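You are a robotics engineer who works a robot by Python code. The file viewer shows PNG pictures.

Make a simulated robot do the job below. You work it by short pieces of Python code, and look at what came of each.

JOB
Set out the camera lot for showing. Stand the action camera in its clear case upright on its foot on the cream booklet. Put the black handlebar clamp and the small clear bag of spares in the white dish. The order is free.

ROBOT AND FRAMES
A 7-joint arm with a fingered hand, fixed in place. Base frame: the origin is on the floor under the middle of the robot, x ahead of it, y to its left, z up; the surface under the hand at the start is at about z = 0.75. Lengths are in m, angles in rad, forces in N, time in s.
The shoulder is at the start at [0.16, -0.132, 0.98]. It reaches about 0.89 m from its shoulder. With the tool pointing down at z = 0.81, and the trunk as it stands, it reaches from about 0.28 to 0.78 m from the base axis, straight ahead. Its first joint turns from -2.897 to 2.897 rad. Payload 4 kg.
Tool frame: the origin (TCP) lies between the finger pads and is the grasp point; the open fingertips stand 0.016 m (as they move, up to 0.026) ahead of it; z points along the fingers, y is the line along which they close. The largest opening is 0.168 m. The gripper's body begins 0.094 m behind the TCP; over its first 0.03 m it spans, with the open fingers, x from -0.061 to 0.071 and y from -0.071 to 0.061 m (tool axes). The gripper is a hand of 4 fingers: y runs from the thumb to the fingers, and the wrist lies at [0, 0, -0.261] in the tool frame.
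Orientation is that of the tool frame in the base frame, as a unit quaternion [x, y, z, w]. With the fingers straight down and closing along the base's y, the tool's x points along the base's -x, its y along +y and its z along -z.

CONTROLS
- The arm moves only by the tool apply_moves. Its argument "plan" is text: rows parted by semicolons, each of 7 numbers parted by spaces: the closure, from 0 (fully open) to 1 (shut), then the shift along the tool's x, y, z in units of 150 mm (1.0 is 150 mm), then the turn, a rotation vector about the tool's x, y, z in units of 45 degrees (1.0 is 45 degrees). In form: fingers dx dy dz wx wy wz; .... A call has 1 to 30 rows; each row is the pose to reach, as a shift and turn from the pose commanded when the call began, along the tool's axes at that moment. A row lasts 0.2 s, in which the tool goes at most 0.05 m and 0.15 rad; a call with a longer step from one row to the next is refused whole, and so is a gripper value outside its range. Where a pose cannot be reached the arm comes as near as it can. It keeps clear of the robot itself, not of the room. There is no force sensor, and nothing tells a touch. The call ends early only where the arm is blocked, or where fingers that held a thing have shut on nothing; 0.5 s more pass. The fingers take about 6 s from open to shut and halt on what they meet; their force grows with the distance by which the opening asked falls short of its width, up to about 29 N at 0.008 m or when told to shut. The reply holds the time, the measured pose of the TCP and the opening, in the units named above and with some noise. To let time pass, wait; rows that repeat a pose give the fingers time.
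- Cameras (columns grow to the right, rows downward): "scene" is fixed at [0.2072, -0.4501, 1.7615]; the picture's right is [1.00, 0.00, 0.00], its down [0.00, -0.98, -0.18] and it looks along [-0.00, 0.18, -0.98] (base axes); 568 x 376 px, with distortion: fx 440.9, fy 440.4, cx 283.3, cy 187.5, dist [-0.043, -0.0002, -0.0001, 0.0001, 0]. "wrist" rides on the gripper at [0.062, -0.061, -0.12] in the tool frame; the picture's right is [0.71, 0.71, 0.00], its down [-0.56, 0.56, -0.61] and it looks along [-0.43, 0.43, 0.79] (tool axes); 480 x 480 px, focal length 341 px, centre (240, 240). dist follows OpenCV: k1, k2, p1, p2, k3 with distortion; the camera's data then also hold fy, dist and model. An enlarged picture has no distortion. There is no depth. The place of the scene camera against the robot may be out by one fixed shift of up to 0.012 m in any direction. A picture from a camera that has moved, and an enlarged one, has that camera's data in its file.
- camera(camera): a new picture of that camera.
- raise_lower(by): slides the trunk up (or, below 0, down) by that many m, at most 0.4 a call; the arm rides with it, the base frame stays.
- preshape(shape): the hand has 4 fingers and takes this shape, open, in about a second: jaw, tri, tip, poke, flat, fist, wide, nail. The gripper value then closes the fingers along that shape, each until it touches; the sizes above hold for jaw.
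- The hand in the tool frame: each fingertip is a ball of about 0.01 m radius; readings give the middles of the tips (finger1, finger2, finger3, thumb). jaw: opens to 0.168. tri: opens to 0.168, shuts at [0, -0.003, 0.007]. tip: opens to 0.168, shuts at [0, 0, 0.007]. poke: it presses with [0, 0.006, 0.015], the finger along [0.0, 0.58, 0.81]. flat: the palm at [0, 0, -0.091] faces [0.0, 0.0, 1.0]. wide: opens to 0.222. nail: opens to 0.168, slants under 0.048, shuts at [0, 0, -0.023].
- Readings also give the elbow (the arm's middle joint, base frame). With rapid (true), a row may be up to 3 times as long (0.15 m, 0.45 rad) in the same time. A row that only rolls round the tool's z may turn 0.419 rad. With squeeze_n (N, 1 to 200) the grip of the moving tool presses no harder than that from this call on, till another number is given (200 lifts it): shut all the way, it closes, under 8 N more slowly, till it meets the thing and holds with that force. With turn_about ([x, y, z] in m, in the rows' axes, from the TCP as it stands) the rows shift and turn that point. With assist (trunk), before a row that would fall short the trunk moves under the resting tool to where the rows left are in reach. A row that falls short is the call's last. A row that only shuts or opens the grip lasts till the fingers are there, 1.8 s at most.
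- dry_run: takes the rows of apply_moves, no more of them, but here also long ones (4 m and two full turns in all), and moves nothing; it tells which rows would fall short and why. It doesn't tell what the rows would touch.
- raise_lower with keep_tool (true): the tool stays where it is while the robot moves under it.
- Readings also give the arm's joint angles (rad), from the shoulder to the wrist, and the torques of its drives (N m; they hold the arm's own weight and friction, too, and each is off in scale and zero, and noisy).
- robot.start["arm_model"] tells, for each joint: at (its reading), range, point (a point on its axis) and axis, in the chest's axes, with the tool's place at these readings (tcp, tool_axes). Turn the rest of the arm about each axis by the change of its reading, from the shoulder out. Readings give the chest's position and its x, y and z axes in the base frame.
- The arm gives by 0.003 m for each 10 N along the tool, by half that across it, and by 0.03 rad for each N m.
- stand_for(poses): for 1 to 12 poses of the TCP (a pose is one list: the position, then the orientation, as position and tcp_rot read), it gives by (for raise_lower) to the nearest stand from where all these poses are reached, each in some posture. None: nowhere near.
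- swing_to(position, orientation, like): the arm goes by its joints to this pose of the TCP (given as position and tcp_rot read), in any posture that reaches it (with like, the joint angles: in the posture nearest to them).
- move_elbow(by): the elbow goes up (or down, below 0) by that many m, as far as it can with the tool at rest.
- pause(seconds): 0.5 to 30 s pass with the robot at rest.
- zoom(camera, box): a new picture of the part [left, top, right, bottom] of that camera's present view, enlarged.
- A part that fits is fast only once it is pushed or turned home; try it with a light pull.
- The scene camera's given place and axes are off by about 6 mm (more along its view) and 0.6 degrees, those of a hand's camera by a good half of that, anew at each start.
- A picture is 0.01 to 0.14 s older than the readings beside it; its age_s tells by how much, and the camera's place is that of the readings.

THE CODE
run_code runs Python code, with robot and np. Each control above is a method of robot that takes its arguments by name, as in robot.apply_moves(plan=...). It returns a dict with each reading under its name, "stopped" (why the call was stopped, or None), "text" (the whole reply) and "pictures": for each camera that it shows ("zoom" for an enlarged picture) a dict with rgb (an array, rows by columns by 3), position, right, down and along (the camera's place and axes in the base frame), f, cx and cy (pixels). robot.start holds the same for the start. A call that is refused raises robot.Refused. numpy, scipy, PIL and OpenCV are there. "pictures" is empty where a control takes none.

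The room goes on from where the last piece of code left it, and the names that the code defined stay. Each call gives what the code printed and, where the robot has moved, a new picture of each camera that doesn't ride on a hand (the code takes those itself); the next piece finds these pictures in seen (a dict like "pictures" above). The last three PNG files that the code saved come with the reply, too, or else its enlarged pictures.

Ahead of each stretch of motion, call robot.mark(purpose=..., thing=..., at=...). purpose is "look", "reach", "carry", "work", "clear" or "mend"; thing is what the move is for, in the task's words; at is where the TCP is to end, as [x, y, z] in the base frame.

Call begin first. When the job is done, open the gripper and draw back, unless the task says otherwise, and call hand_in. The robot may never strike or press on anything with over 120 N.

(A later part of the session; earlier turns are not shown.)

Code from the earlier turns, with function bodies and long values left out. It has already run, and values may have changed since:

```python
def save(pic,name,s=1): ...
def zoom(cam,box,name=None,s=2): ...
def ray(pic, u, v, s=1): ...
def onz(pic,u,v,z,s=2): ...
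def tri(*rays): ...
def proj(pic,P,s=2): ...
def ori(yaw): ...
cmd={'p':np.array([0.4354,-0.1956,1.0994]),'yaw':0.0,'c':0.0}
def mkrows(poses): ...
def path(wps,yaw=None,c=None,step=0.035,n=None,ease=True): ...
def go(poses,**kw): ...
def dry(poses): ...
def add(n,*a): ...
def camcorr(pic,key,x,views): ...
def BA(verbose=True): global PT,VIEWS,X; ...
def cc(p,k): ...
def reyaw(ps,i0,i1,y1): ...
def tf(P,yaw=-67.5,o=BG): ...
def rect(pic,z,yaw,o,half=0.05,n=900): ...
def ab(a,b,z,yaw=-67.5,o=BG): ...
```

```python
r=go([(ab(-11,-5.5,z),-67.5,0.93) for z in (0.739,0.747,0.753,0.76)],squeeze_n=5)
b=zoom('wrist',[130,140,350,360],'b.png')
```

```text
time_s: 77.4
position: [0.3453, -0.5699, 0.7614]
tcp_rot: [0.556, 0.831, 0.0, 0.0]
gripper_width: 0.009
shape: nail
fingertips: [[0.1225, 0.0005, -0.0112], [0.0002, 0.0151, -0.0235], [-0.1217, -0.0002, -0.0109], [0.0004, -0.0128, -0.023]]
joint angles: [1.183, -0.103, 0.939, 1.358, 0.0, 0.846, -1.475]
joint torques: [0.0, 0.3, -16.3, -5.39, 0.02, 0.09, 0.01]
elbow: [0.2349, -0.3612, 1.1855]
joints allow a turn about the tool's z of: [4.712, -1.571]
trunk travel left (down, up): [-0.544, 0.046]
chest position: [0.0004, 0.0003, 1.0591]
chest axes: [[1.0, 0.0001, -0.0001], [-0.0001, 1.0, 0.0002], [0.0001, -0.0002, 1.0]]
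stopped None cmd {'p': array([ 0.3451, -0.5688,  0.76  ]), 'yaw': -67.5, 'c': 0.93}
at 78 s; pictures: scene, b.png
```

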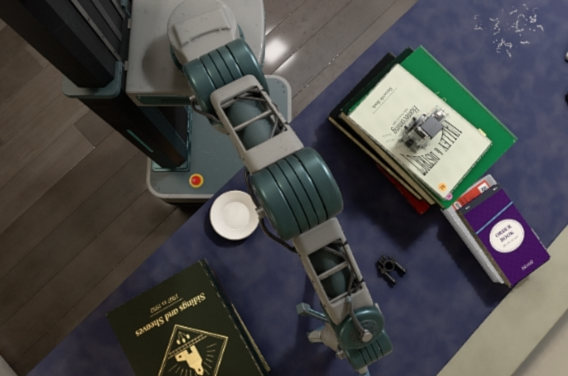

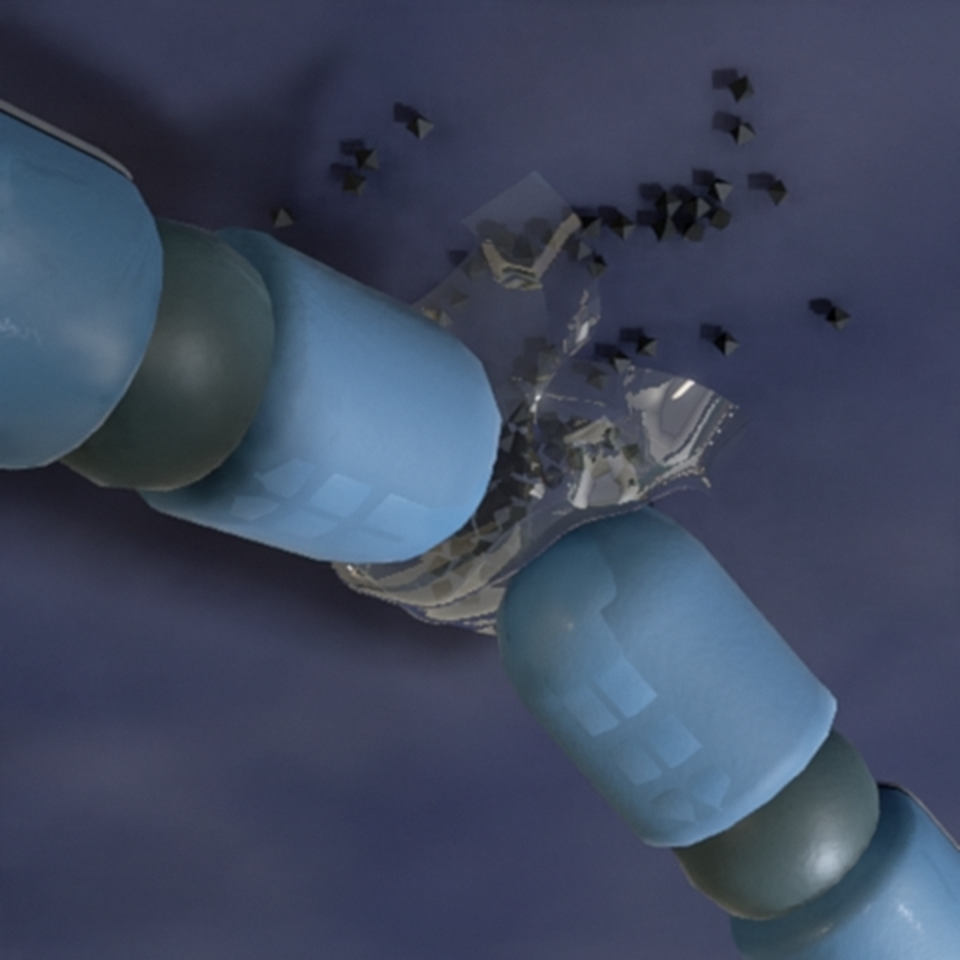

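```python
D=np.array([0.113,-0.3415])
ps=path([[0.335,-0.559,0.785],[0.27,-0.495,0.805],[0.17,-0.398,0.808],[D[0],D[1],0.797]],step=0.025)
robot.mark(purpose='carry',thing='small clear bag of spares',at=[D[0],D[1],0.76])
r=go(ps,squeeze_n=5)
W22=robot.camera(camera='wrist')['pictures']['wrist']; save(W22,'w22.png',2)
Zg=zoom('scene',[285,265,405,360],'zg.png')
```

```text
time_s: 82.2
position: [0.1127, -0.3426, 0.797]
tcp_rot: [0.555, 0.832, 0.0, 0.0]
gripper_width: 0.0117
shape: nail
fingertips: [[0.1243, -0.0005, -0.0123], [0.0002, 0.0151, -0.0235], [-0.1237, 0.0, -0.0136], [-0.0002, -0.0147, -0.0233]]
joint angles: [1.998, -0.997, 0.19, 2.562, 0.0, 0.391, -1.396]
joint torques: [0.07, 0.68, -7.0, -3.34, -0.05, 0.11, -0.05]
elbow: [0.0398, -0.22, 1.3096]
joints allow a turn about the tool's z of: [4.363, -1.571]
trunk travel left (down, up): [-0.544, 0.046]
chest position: [-0.0006, -0.0007, 1.0592]
chest axes: [[1.0, 0.0, -0.0001], [0.0, 1.0, 0.0002], [0.0001, -0.0002, 1.0]]
stopped None cmd {'p': array([ 0.113 , -0.3415,  0.797 ]), 'yaw': np.float64(-67.5), 'c': 0.93}
at 82 s; pictures: scene, w22.png, zg.png
```

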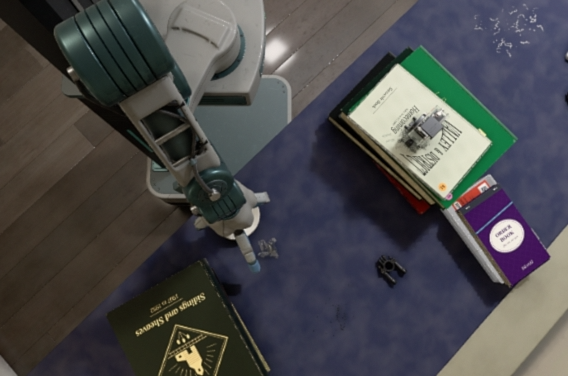

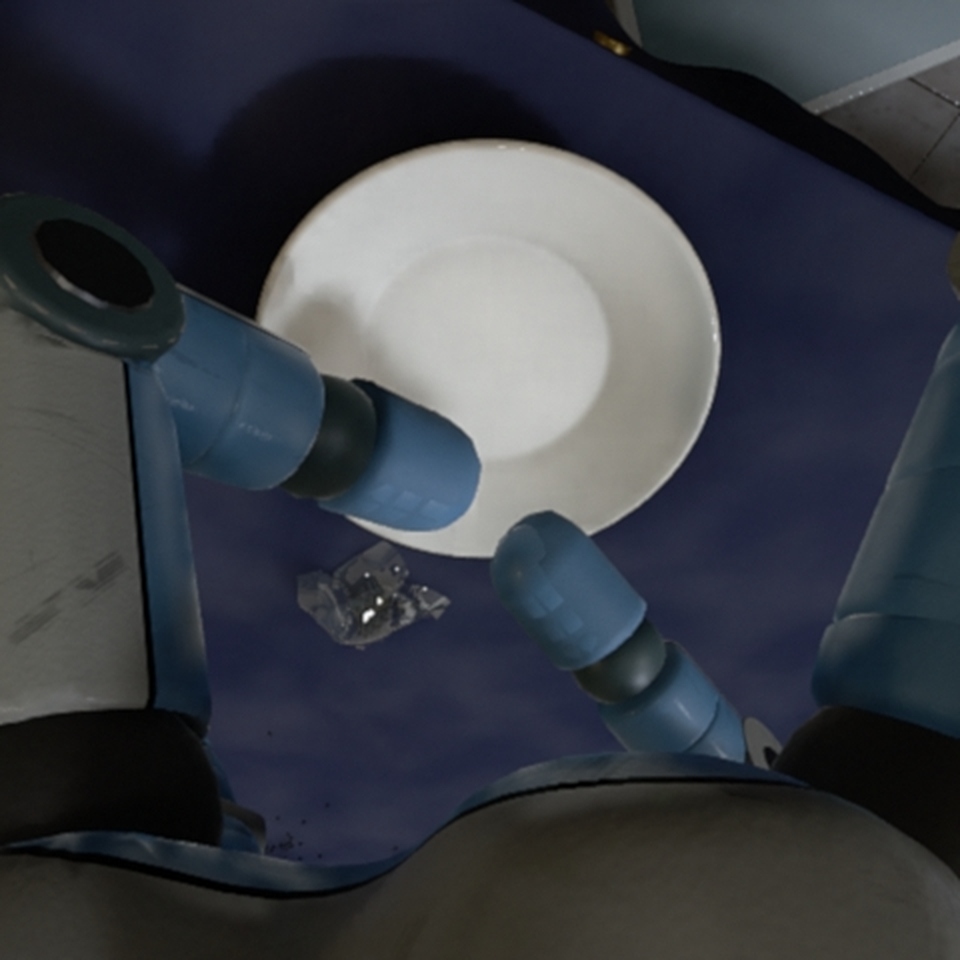

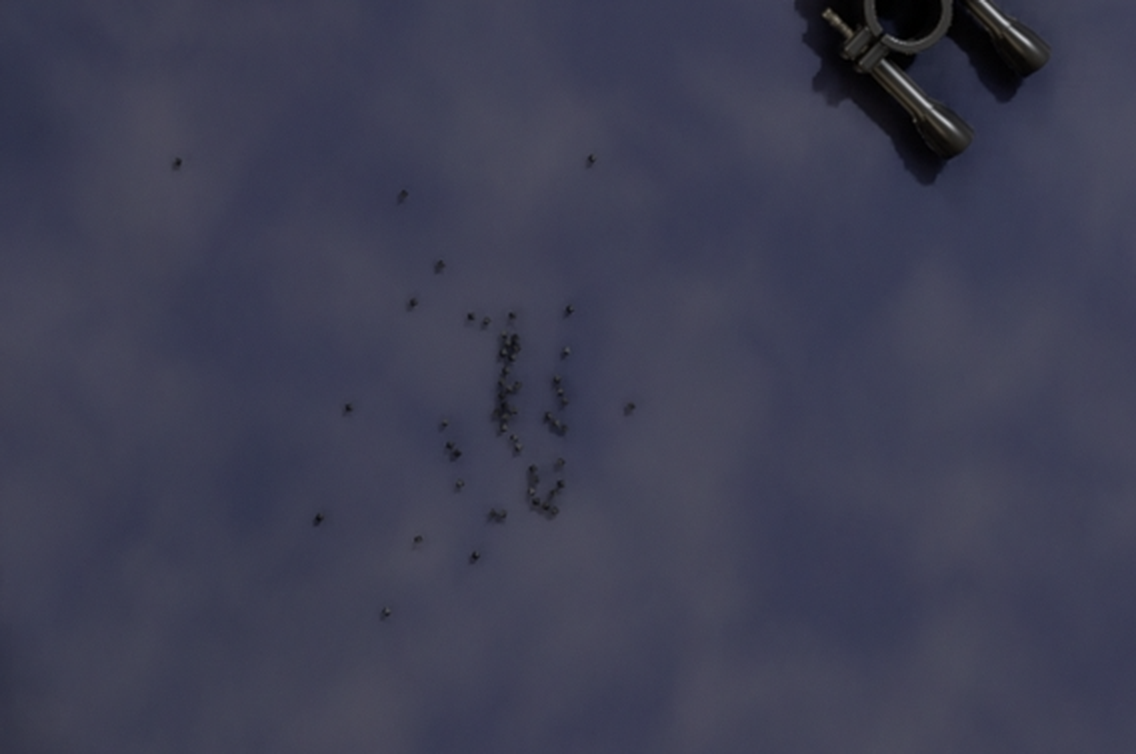

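```python
Zb3=zoom('scene',[240,222,295,272],'zb3.png')
W22b=zoom('wrist',[135,250,235,350],'b.png')
C=cc(Zb3,'s'); B2=onz(C,568,377,0.757)[:2]; print(B2)
save(rect(C,0.757,-67.5,B2),'rect.png')
Cw=cc(W22,'wx')
rim=[(495,138),(721,345),(480,557),(257,320),(640,190),(660,490),(340,190)]
flo=[(490,236),(611,345),(370,335),(500,459),(580,420),(570,265)]
def fitc(P):
    A=np.c_[2*P[:,:2],np.ones(len(P))]; s=np.linalg.lstsq(A,(P[:,:2]**2).sum(1),rcond=None)[0]; return s[:2],np.sqrt(s[2]+s[:2]@s[:2])
for z in (0.77,0.775,0.78,0.785,0.79): print(z,fitc(np.array([onz(Cw,*q,z) for q in rim])))
for z in (0.75,0.755,0.76): print(z,fitc(np.array([onz(Cw,*q,z) for q in flo])))
```

```text
[ 0.1849 -0.4112]
0.77 (array([ 0.1153, -0.3443]), np.float64(0.05691113930616141))
0.775 (array([ 0.1126, -0.3432]), np.float64(0.054978304038420384))
0.78 (array([ 0.1098, -0.3422]), np.float64(0.05304546877067759))
0.785 (array([ 0.1071, -0.3411]), np.float64(0.05111263350293689))
0.79 (array([ 0.1044, -0.34  ]), np.float64(0.049179798235194014))
0.75 (array([ 0.1172, -0.3444]), np.float64(0.033123873563049515))
0.755 (array([ 0.1147, -0.3435]), np.float64(0.03213345687957449))
0.76 (array([ 0.1123, -0.3425]), np.float64(0.031143040196095106))
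at 82 s; pictures: zb3.png, b.png, rect.png
```

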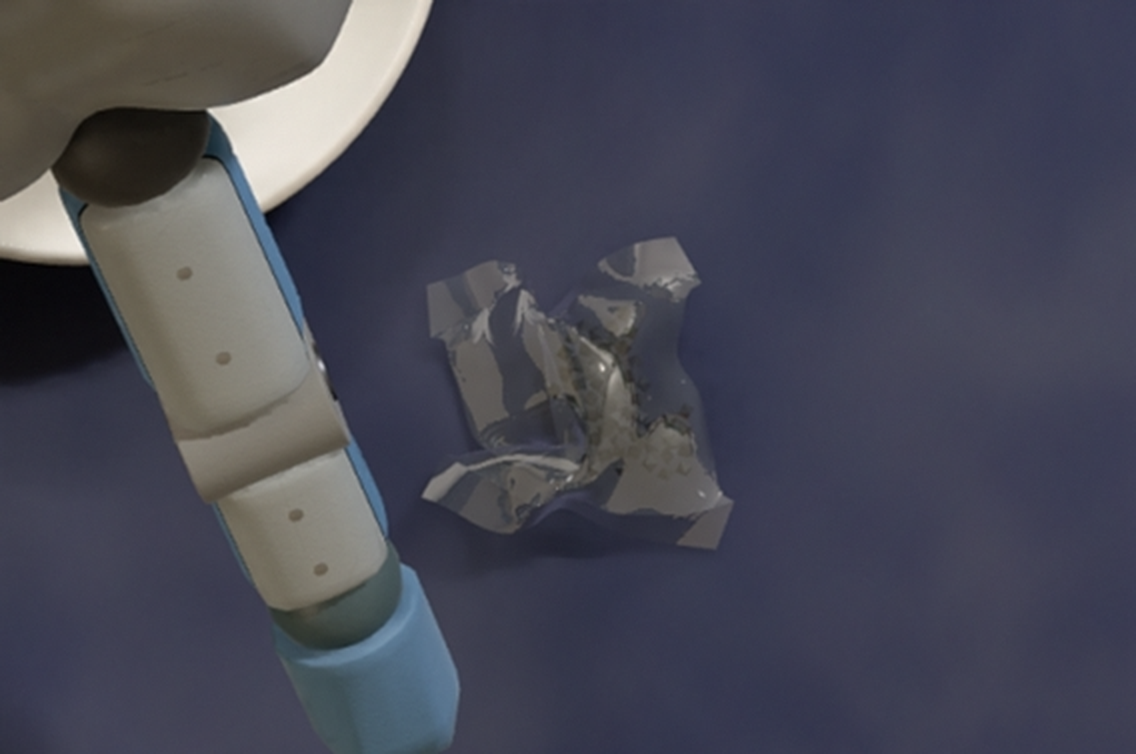

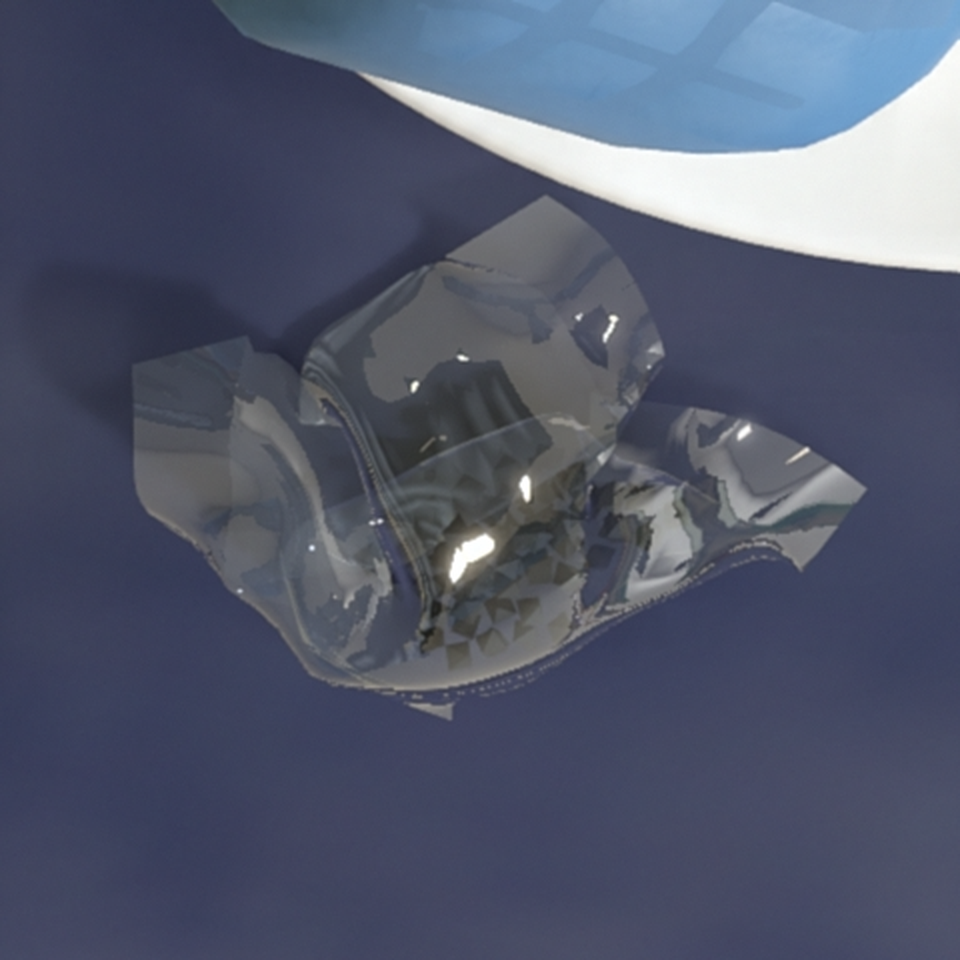

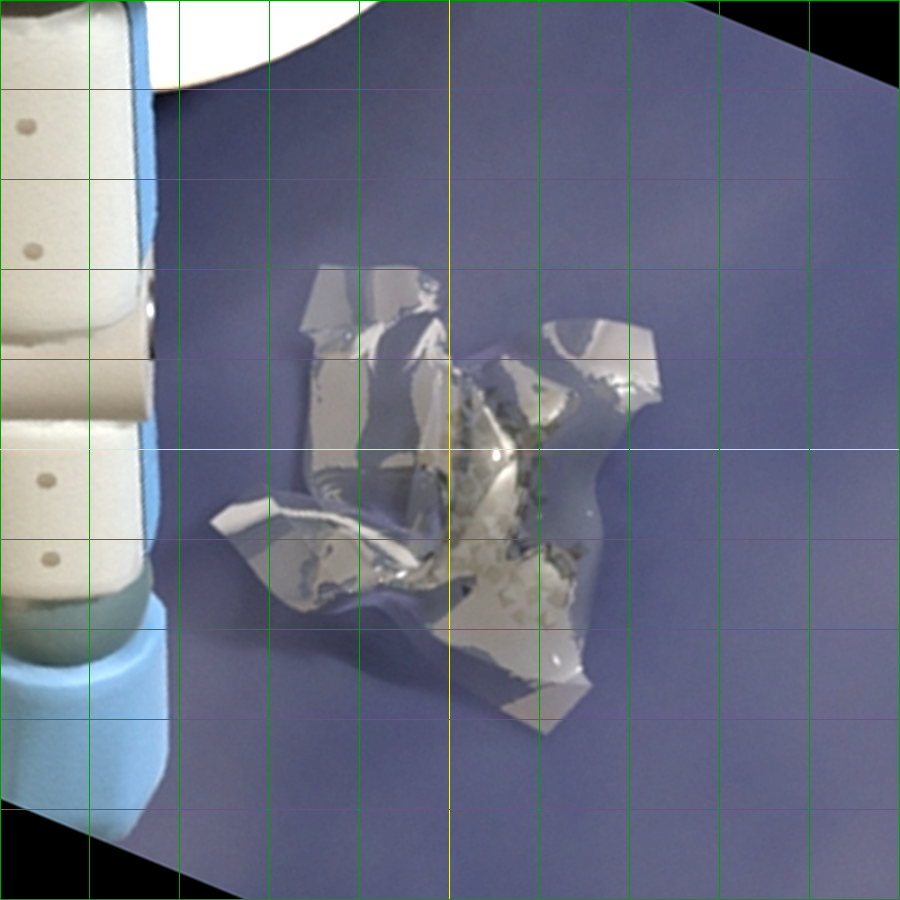

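```python
Q=ab(-4,1.5,0,o=B2)[:2]; print(Q)
robot.mark(purpose='mend',thing='small clear bag of spares',at=[Q[0],Q[1],0.741])
ps=path([[Q[0]-0.012,Q[1]+0.012,0.792],[Q[0],Q[1],0.775]],yaw=-85,c=0.728,n=7)
ps+=[([Q[0],Q[1],z],-85,0.728) for z in (0.765,0.757)]
d=dry(ps)
r=go(ps,squeeze_n=10)
W23b=zoom('wrist',[130,120,350,340],'b.png')
save(rect(cc(W23b,'wx'),0.757,-85,Q),'rect.png')
```

```text
[ 0.1878 -0.4143]
every row is in reach
fingertips at the last pose, as now bent (base frame): [[0.176, -0.291, 0.772], [0.202, -0.413, 0.783], [0.198, -0.538, 0.771], [0.172, -0.416, 0.782]]
time_s: 84.4
position: [0.1875, -0.4149, 0.7574]
tcp_rot: [0.675, 0.738, 0.002, 0.0]
gripper_width: 0.0462
shape: nail
fingertips: [[0.1243, -0.0005, -0.0123], [0.0006, 0.0336, -0.0224], [-0.1237, 0.0, -0.0136], [0.0002, -0.0313, -0.0234]]
joint angles: [1.881, -0.915, 0.534, 2.194, -0.003, 0.412, -1.056]
joint torques: [0.19, -0.02, -11.29, -3.0, 0.02, -0.07, 0.03]
elbow: [0.0996, -0.2955, 1.2675]
joints allow a turn about the tool's z of: [4.363, -1.92]
trunk travel left (down, up): [-0.544, 0.046]
chest position: [-0.0008, -0.0006, 1.0594]
chest axes: [[1.0, 0.0, 0.0001], [0.0, 1.0, 0.0001], [-0.0001, -0.0001, 1.0]]
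stopped None cmd {'p': array([ 0.1878, -0.4143,  0.757 ]), 'yaw': -85, 'c': 0.728}
at 84 s; pictures: scene, b.png, rect.png
```

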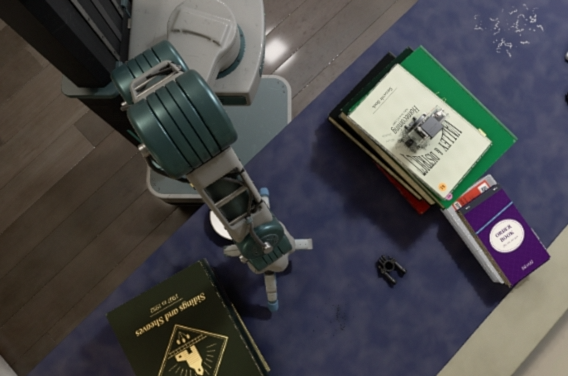

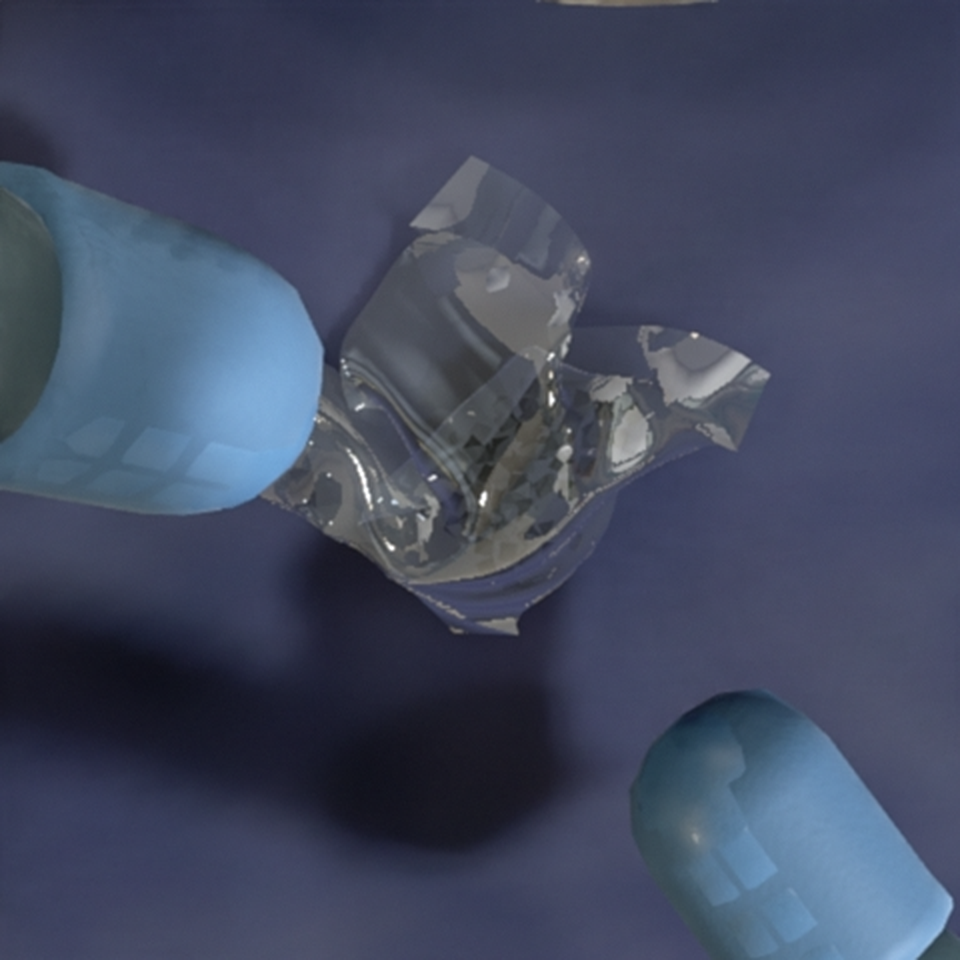

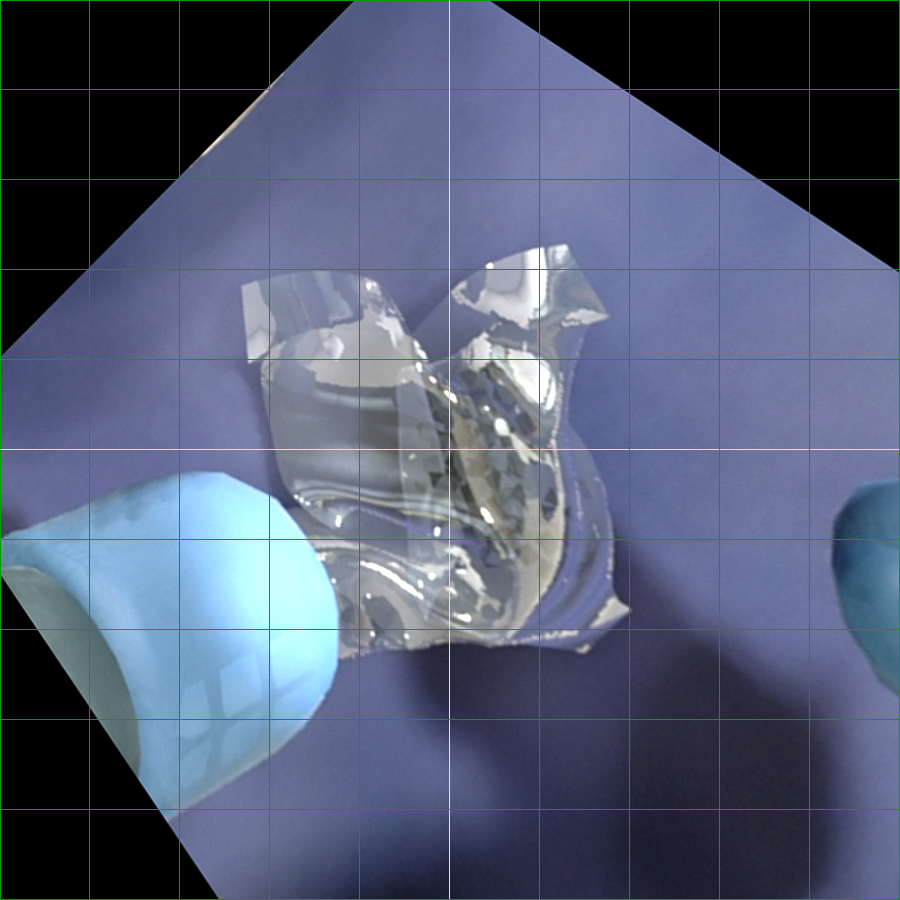

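```python
Q2=ab(0,-2.5,0,yaw=-85,o=Q)[:2]
ps=[([Q2[0],Q2[1],z],-85,0.728) for z in (0.749,0.742,0.736,0.733)]+[([Q2[0],Q2[1],0.733],-85,0.965)]
r=go(ps,squeeze_n=5)
robot.mark(purpose='carry',thing='small clear bag of spares',at=[D[0],D[1],0.757])
r=go([([Q2[0],Q2[1],z],-85,0.965) for z in (0.741,0.749,0.757,0.767)],squeeze_n=5)
b=zoom('wrist',[130,120,350,340],'b.png')
```

```text
time_s: 86.3
position: [0.1828, -0.4155, 0.7424]
tcp_rot: [0.675, 0.738, 0.002, 0.002]
gripper_width: 0.0122
shape: nail
fingertips: [[0.1263, 0.0002, -0.0153], [-0.0001, 0.0134, -0.0258], [-0.1262, -0.0001, -0.0149], [-0.0003, -0.0147, -0.0244]]
joint angles: [1.88, -0.902, 0.593, 2.183, -0.005, 0.363, -1.066]
joint torques: [-0.06, -0.34, -5.59, -0.46, -0.27, -0.08, 0.02]
elbow: [0.1076, -0.3036, 1.2572]
joints allow a turn about the tool's z of: [4.363, -1.92]
trunk travel left (down, up): [-0.544, 0.046]
chest position: [-0.0011, 0.0013, 1.0595]
chest axes: [[1.0, -0.0001, 0.0005], [0.0001, 1.0, -0.0008], [-0.0005, 0.0008, 1.0]]
stopped None cmd {'p': array([ 0.1853, -0.4145,  0.733 ]), 'yaw': -85, 'c': 0.965}
time_s: 87.8
position: [0.1846, -0.4151, 0.7689]
tcp_rot: [0.675, 0.738, 0.002, 0.001]
gripper_width: 0.0065
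shape: nail
fingertips: [[0.1065, 0.0007, 0.0015], [0.0001, 0.0107, -0.0263], [-0.1069, -0.0008, 0.0013], [0.0001, -0.011, -0.0252]]
joint angles: [1.876, -0.901, 0.492, 2.21, -0.003, 0.438, -1.065]
joint torques: [0.52, 0.09, -10.55, -3.02, -0.01, -0.03, -0.01]
elbow: [0.0965, -0.2865, 1.2739]
joints allow a turn about the tool's z of: [4.363, -1.92]
trunk travel left (down, up): [-0.544, 0.046]
chest position: [-0.0008, 0.0, 1.0604]
chest axes: [[1.0, 0.0001, 0.0], [-0.0001, 1.0, 0.0002], [0.0, -0.0002, 1.0]]
stopped None cmd {'p': array([ 0.1853, -0.4145,  0.767 ]), 'yaw': -85, 'c': 0.965}
at 88 s; pictures: scene, b.png
```

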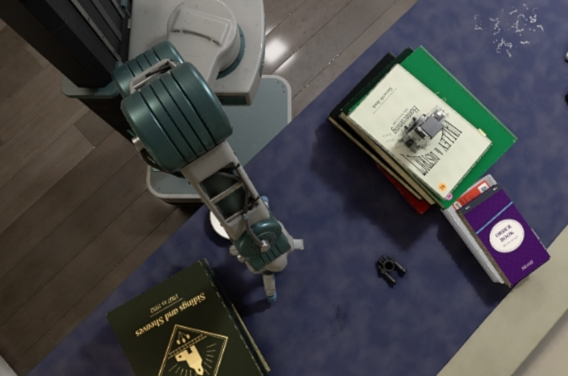

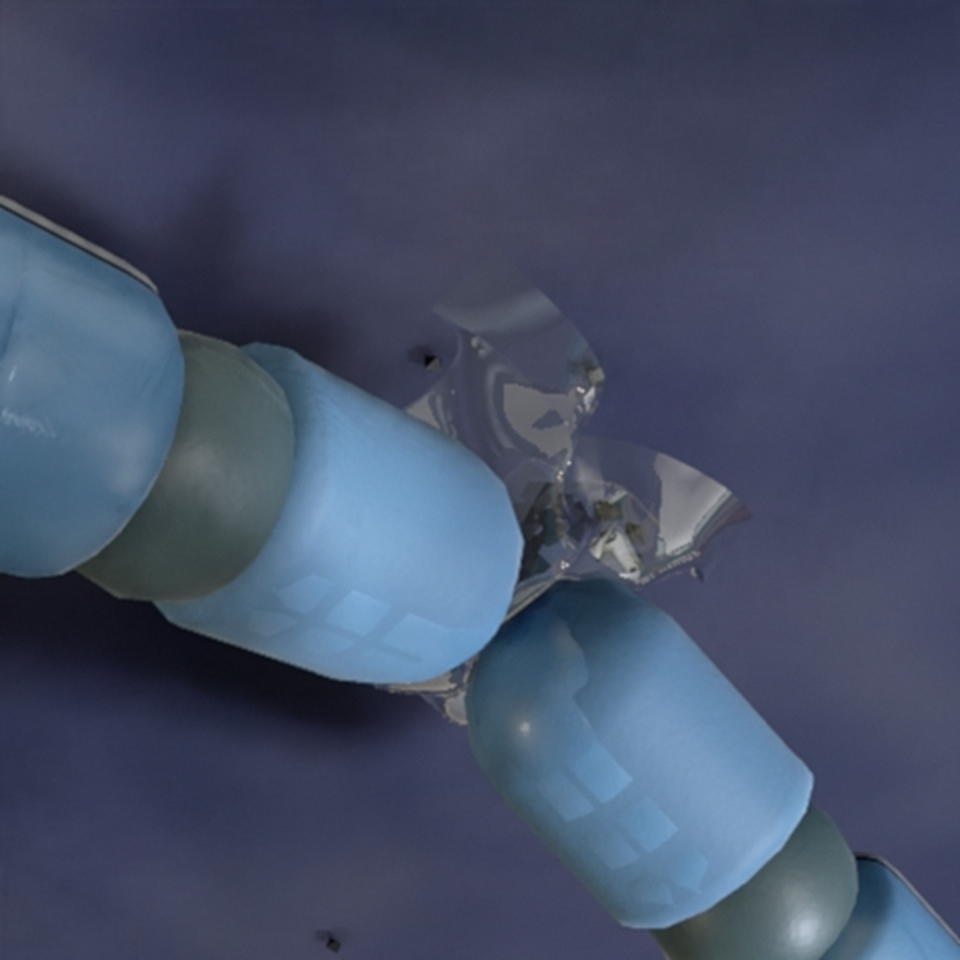

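```python
ps=path([[0.175,-0.404,0.787],[0.15,-0.379,0.794],[0.121,-0.35,0.789],[D[0],D[1]-0.001,0.778],[D[0],D[1]-0.001,0.764]],step=0.022)
r=go(ps,squeeze_n=5)
W24=robot.camera(camera='wrist')['pictures']['wrist']; save(W24,'w24.png',2)
```

```text
time_s: 93.0
position: [0.1128, -0.3426, 0.7668]
tcp_rot: [0.675, 0.738, 0.002, 0.0]
gripper_width: 0.0047
shape: nail
fingertips: [[0.1221, 0.0002, -0.0112], [0.0003, 0.0116, -0.0239], [-0.1216, -0.0002, -0.0107], [-0.0007, -0.0114, -0.0231]]
joint angles: [2.218, -1.274, 0.4, 2.421, -0.003, 0.321, -1.035]
joint torques: [0.62, -0.17, -9.0, -2.95, 0.05, 0.06, 0.03]
elbow: [0.0393, -0.2433, 1.2873]
joints allow a turn about the tool's z of: [4.014, -0.175]
trunk travel left (down, up): [-0.544, 0.046]
chest position: [0.0, -0.0005, 1.0601]
chest axes: [[1.0, 0.0, 0.0002], [0.0, 1.0, -0.0001], [-0.0002, 0.0001, 1.0]]
stopped None cmd {'p': array([ 0.113 , -0.3425,  0.764 ]), 'yaw': np.float64(-85.0), 'c': 0.965}
at 93 s; pictures: scene, w24.png
```

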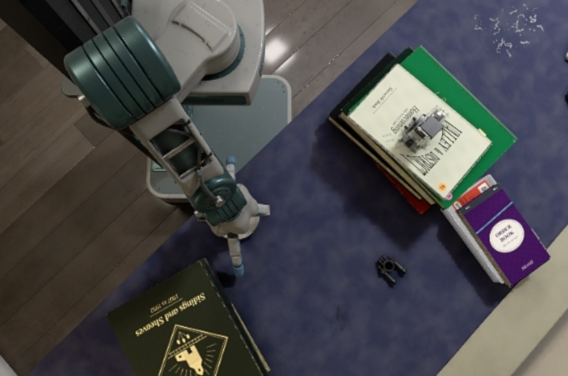

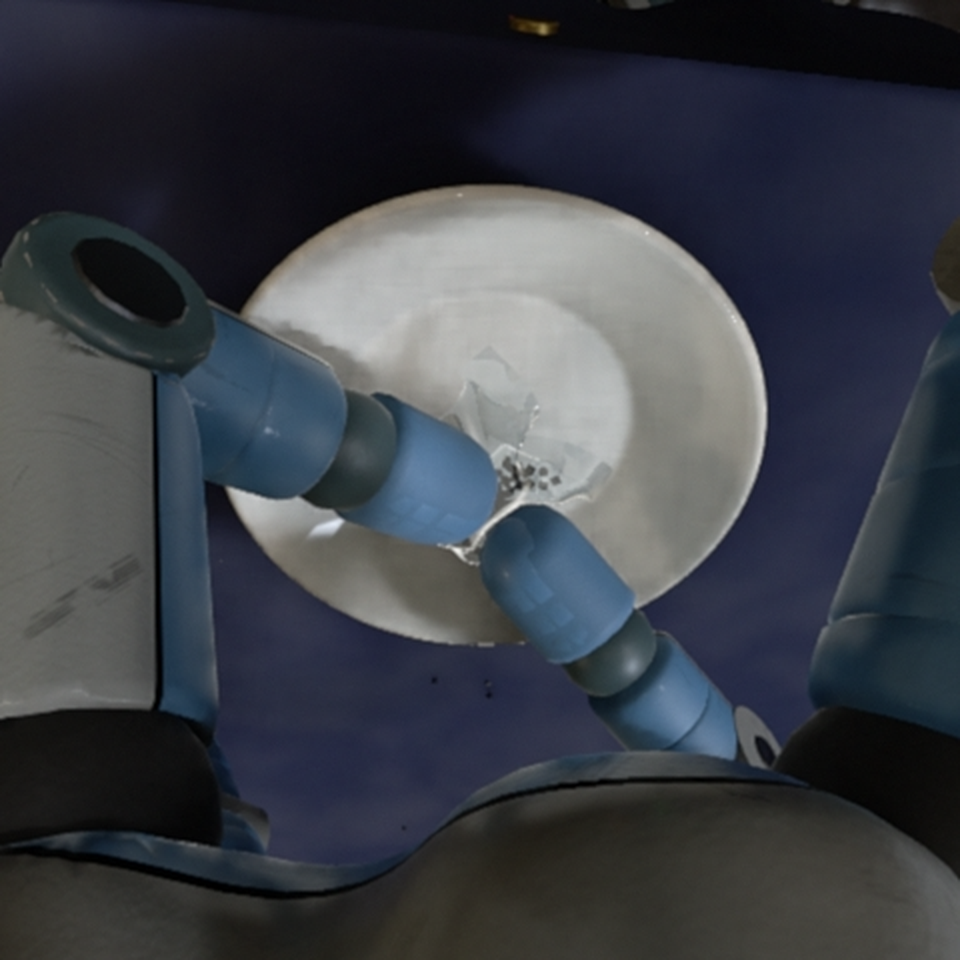

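```python
D=np.array([0.113,-0.3425])
r=go([([D[0],D[1],z],-85,0.965) for z in (0.758,0.754,0.752)],squeeze_n=5)
robot.mark(purpose='clear',thing='small clear bag of spares',at=[D[0],D[1],0.81])
r=go([([D[0],D[1],0.752],-85,0.76)],squeeze_n=10)
W25b=zoom('wrist',[110,110,390,390],'b.png')
Zg=zoom('scene',[240,215,440,370],'zg.png')
```

```text
time_s: 97.0
position: [0.1133, -0.3419, 0.7531]
tcp_rot: [0.675, 0.738, 0.002, 0.001]
gripper_width: 0.0047
shape: nail
fingertips: [[0.1221, 0.0002, -0.0112], [0.0003, 0.0116, -0.0239], [-0.1216, -0.0002, -0.0107], [-0.0007, -0.0114, -0.0231]]
joint angles: [2.215, -1.267, 0.45, 2.417, -0.003, 0.274, -1.037]
joint torques: [0.16, 0.24, -9.13, -2.56, 0.07, -0.07, -0.01]
elbow: [0.045, -0.2512, 1.2815]
joints allow a turn about the tool's z of: [4.014, -0.175]
trunk travel left (down, up): [-0.544, 0.046]
chest position: [0.0001, -0.0007, 1.06]
chest axes: [[1.0, 0.0, 0.0001], [0.0, 1.0, 0.0001], [-0.0001, -0.0001, 1.0]]
stopped None cmd {'p': array([ 0.113 , -0.3425,  0.752 ]), 'yaw': -85, 'c': 0.965}
time_s: 98.1
position: [0.1133, -0.3419, 0.7531]
tcp_rot: [0.675, 0.738, 0.002, 0.001]
gripper_width: 0.0397
shape: nail
fingertips: [[0.124, -0.0004, -0.013], [-0.0002, 0.0303, -0.0228], [-0.1241, 0.0004, -0.0126], [0.0002, -0.0291, -0.022]]
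joint angles: [2.215, -1.267, 0.45, 2.417, -0.003, 0.274, -1.037]
joint torques: [0.37, 0.19, -9.31, -2.53, 0.03, 0.03, 0.0]
elbow: [0.045, -0.2512, 1.2815]
joints allow a turn about the tool's z of: [4.014, -0.175]
trunk travel left (down, up): [-0.544, 0.046]
chest position: [0.0001, -0.0007, 1.06]
chest axes: [[1.0, 0.0, 0.0001], [0.0, 1.0, 0.0001], [-0.0001, -0.0001, 1.0]]
stopped None cmd {'p': array([ 0.113 , -0.3425,  0.752 ]), 'yaw': -85, 'c': 0.76}
at 98 s; pictures: scene, b.png, zg.png
```

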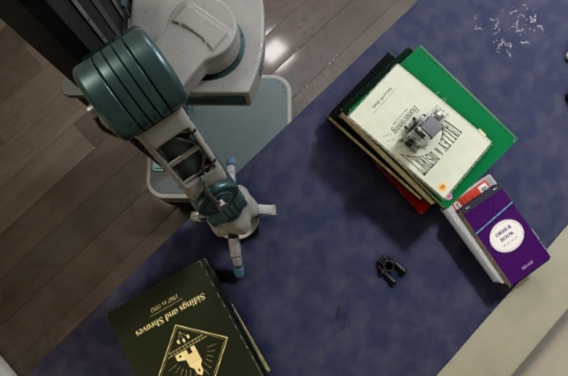

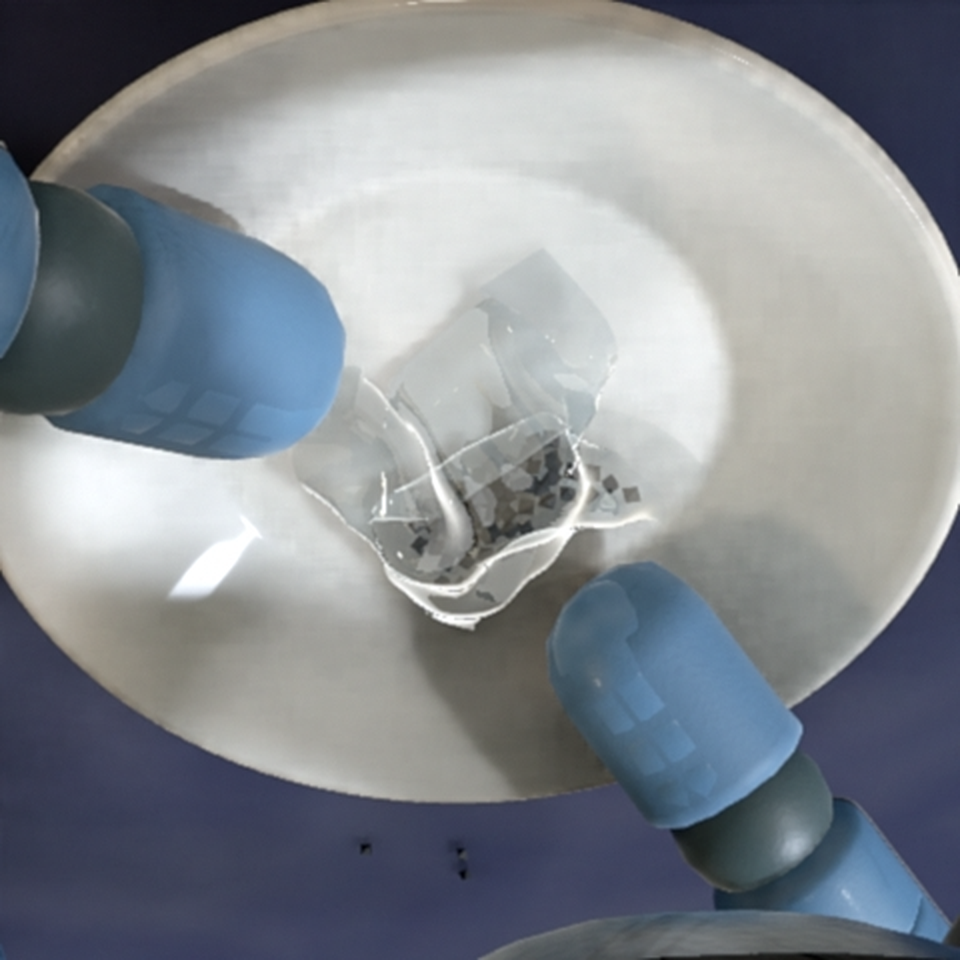

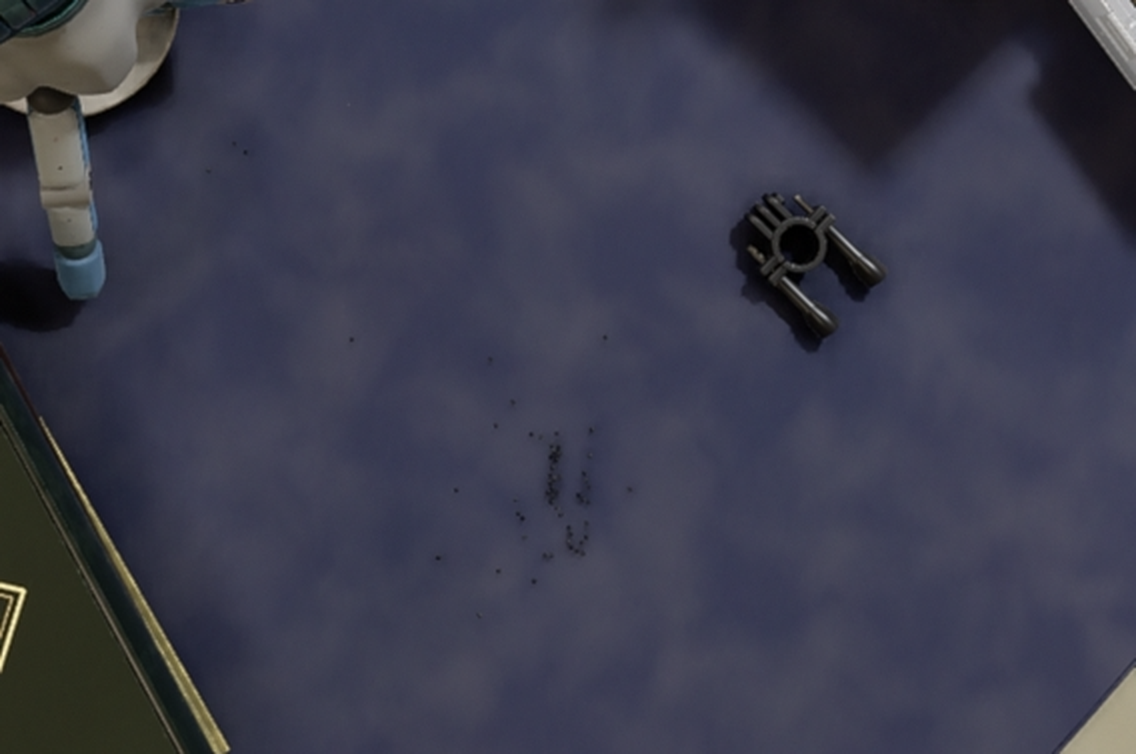

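```python
Zg=zoom('scene',[310,290,370,340],'zg.png')
C=cc(Zg,'s'); GC=np.array([0.34,-0.555])
save(rect(C,0.752,-90,GC),'rect.png')
```

```text
at 98 s; pictures: zg.png, rect.png
```

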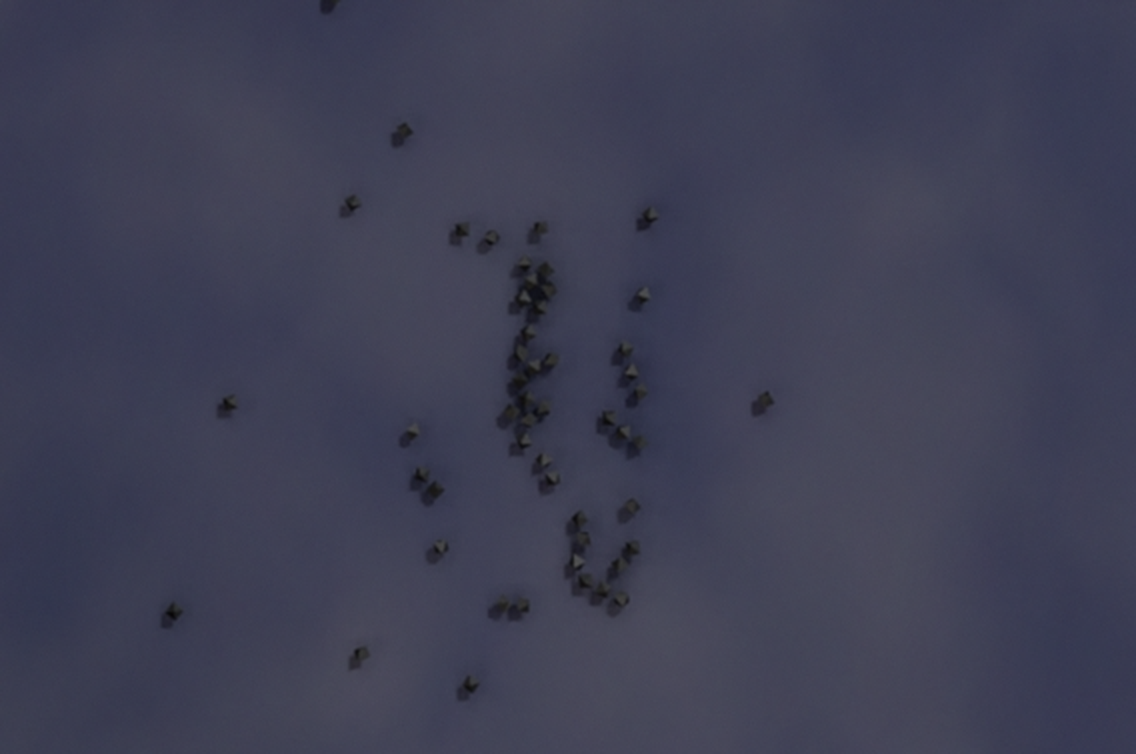

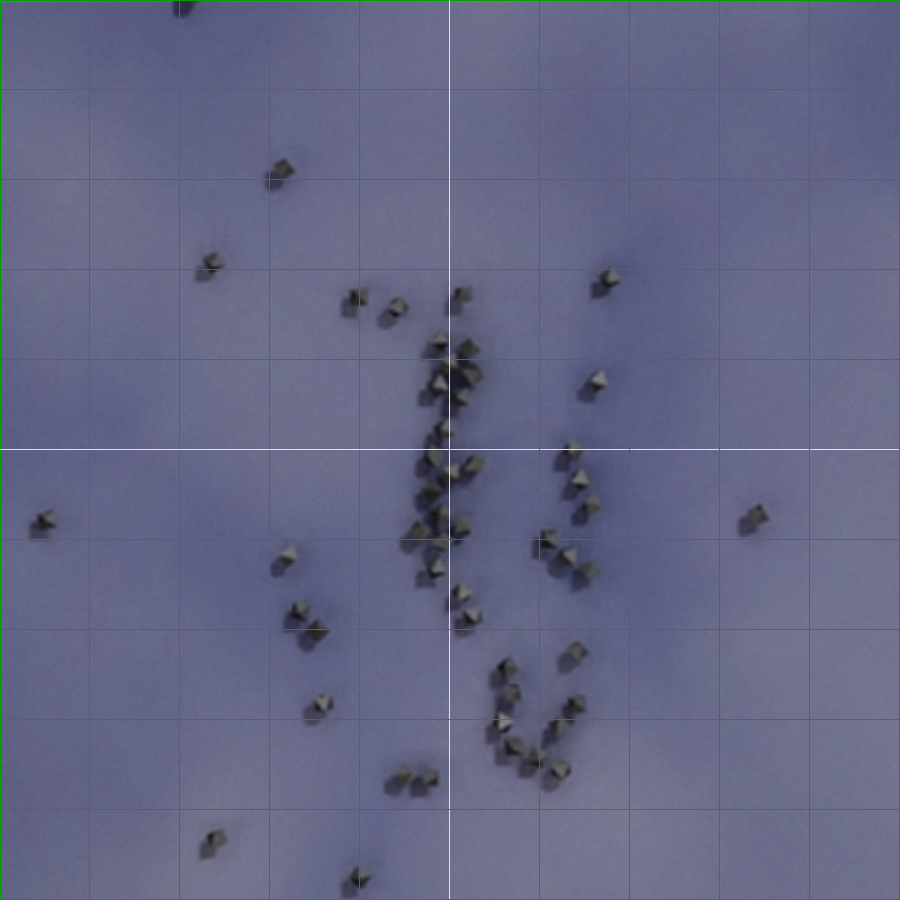

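```python
Q=np.array([0.3465,-0.5625])
robot.mark(purpose='mend',thing='spilled spares',at=[Q[0],Q[1],0.741])
ps=path([[D[0],D[1],0.785],[0.14,-0.368,0.81],[0.27,-0.49,0.80],[Q[0]-0.006,Q[1]+0.006,0.772],[Q[0],Q[1],0.755]],c=0.83,step=0.032)
ps+=[([Q[0],Q[1],z],-85,0.83) for z in (0.747,0.740,0.734,0.731)]
r=go(ps,squeeze_n=5)
a=zoom('wrist',[160,160,320,320],'a.png')
r=go([(cmd['p'],-85,1.0)],squeeze_n=5)
b=zoom('wrist',[160,160,320,320],'b.png')
Zd2=zoom('scene',[195,180,275,250],'zd.png')
```

```text
time_s: 102.9
position: [0.3466, -0.5635, 0.7418]
tcp_rot: [0.674, 0.738, 0.002, 0.004]
gripper_width: 0.0295
shape: nail
fingertips: [[0.1271, -0.0007, -0.0161], [-0.0001, 0.0231, -0.0239], [-0.1252, 0.0006, -0.0154], [0.0, -0.0242, -0.0231]]
joint angles: [1.611, -0.672, 1.077, 1.171, -0.007, 0.89, -1.025]
joint torques: [-0.72, 0.21, -7.87, -1.51, -0.17, -0.33, 0.02]
elbow: [0.1996, -0.3655, 1.1518]
joints allow a turn about the tool's z of: [4.189, -1.92]
trunk travel left (down, up): [-0.544, 0.046]
chest position: [-0.0014, 0.0016, 1.0595]
chest axes: [[1.0, -0.0002, 0.0009], [0.0002, 1.0, -0.0012], [-0.0009, 0.0012, 1.0]]
stopped None cmd {'p': array([ 0.3465, -0.5625,  0.731 ]), 'yaw': -85, 'c': 0.83}
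time_s: 104.7
position: [0.3467, -0.5639, 0.7419]
tcp_rot: [0.674, 0.738, 0.002, 0.004]
gripper_width: 0.0004
shape: nail
fingertips: [[0.1271, -0.0007, -0.0161], [0.0007, 0.0083, -0.0243], [-0.1252, 0.0006, -0.0154], [0.0003, -0.0073, -0.0237]]
joint angles: [1.611, -0.672, 1.077, 1.171, -0.007, 0.888, -1.025]
joint torques: [-0.13, -0.92, -8.23, -0.98, -0.14, -0.33, 0.02]
elbow: [0.1996, -0.3655, 1.1518]
joints allow a turn about the tool's z of: [4.189, -1.92]
trunk travel left (down, up): [-0.544, 0.046]
chest position: [-0.0014, 0.0016, 1.0594]
chest axes: [[1.0, 0.0, 0.0009], [0.0, 1.0, -0.0012], [-0.0009, 0.0012, 1.0]]
stopped None cmd {'p': array([ 0.3465, -0.5625,  0.731 ]), 'yaw': -85, 'c': 1.0}
at 105 s; pictures: scene, a.png, b.png, zd.png
```

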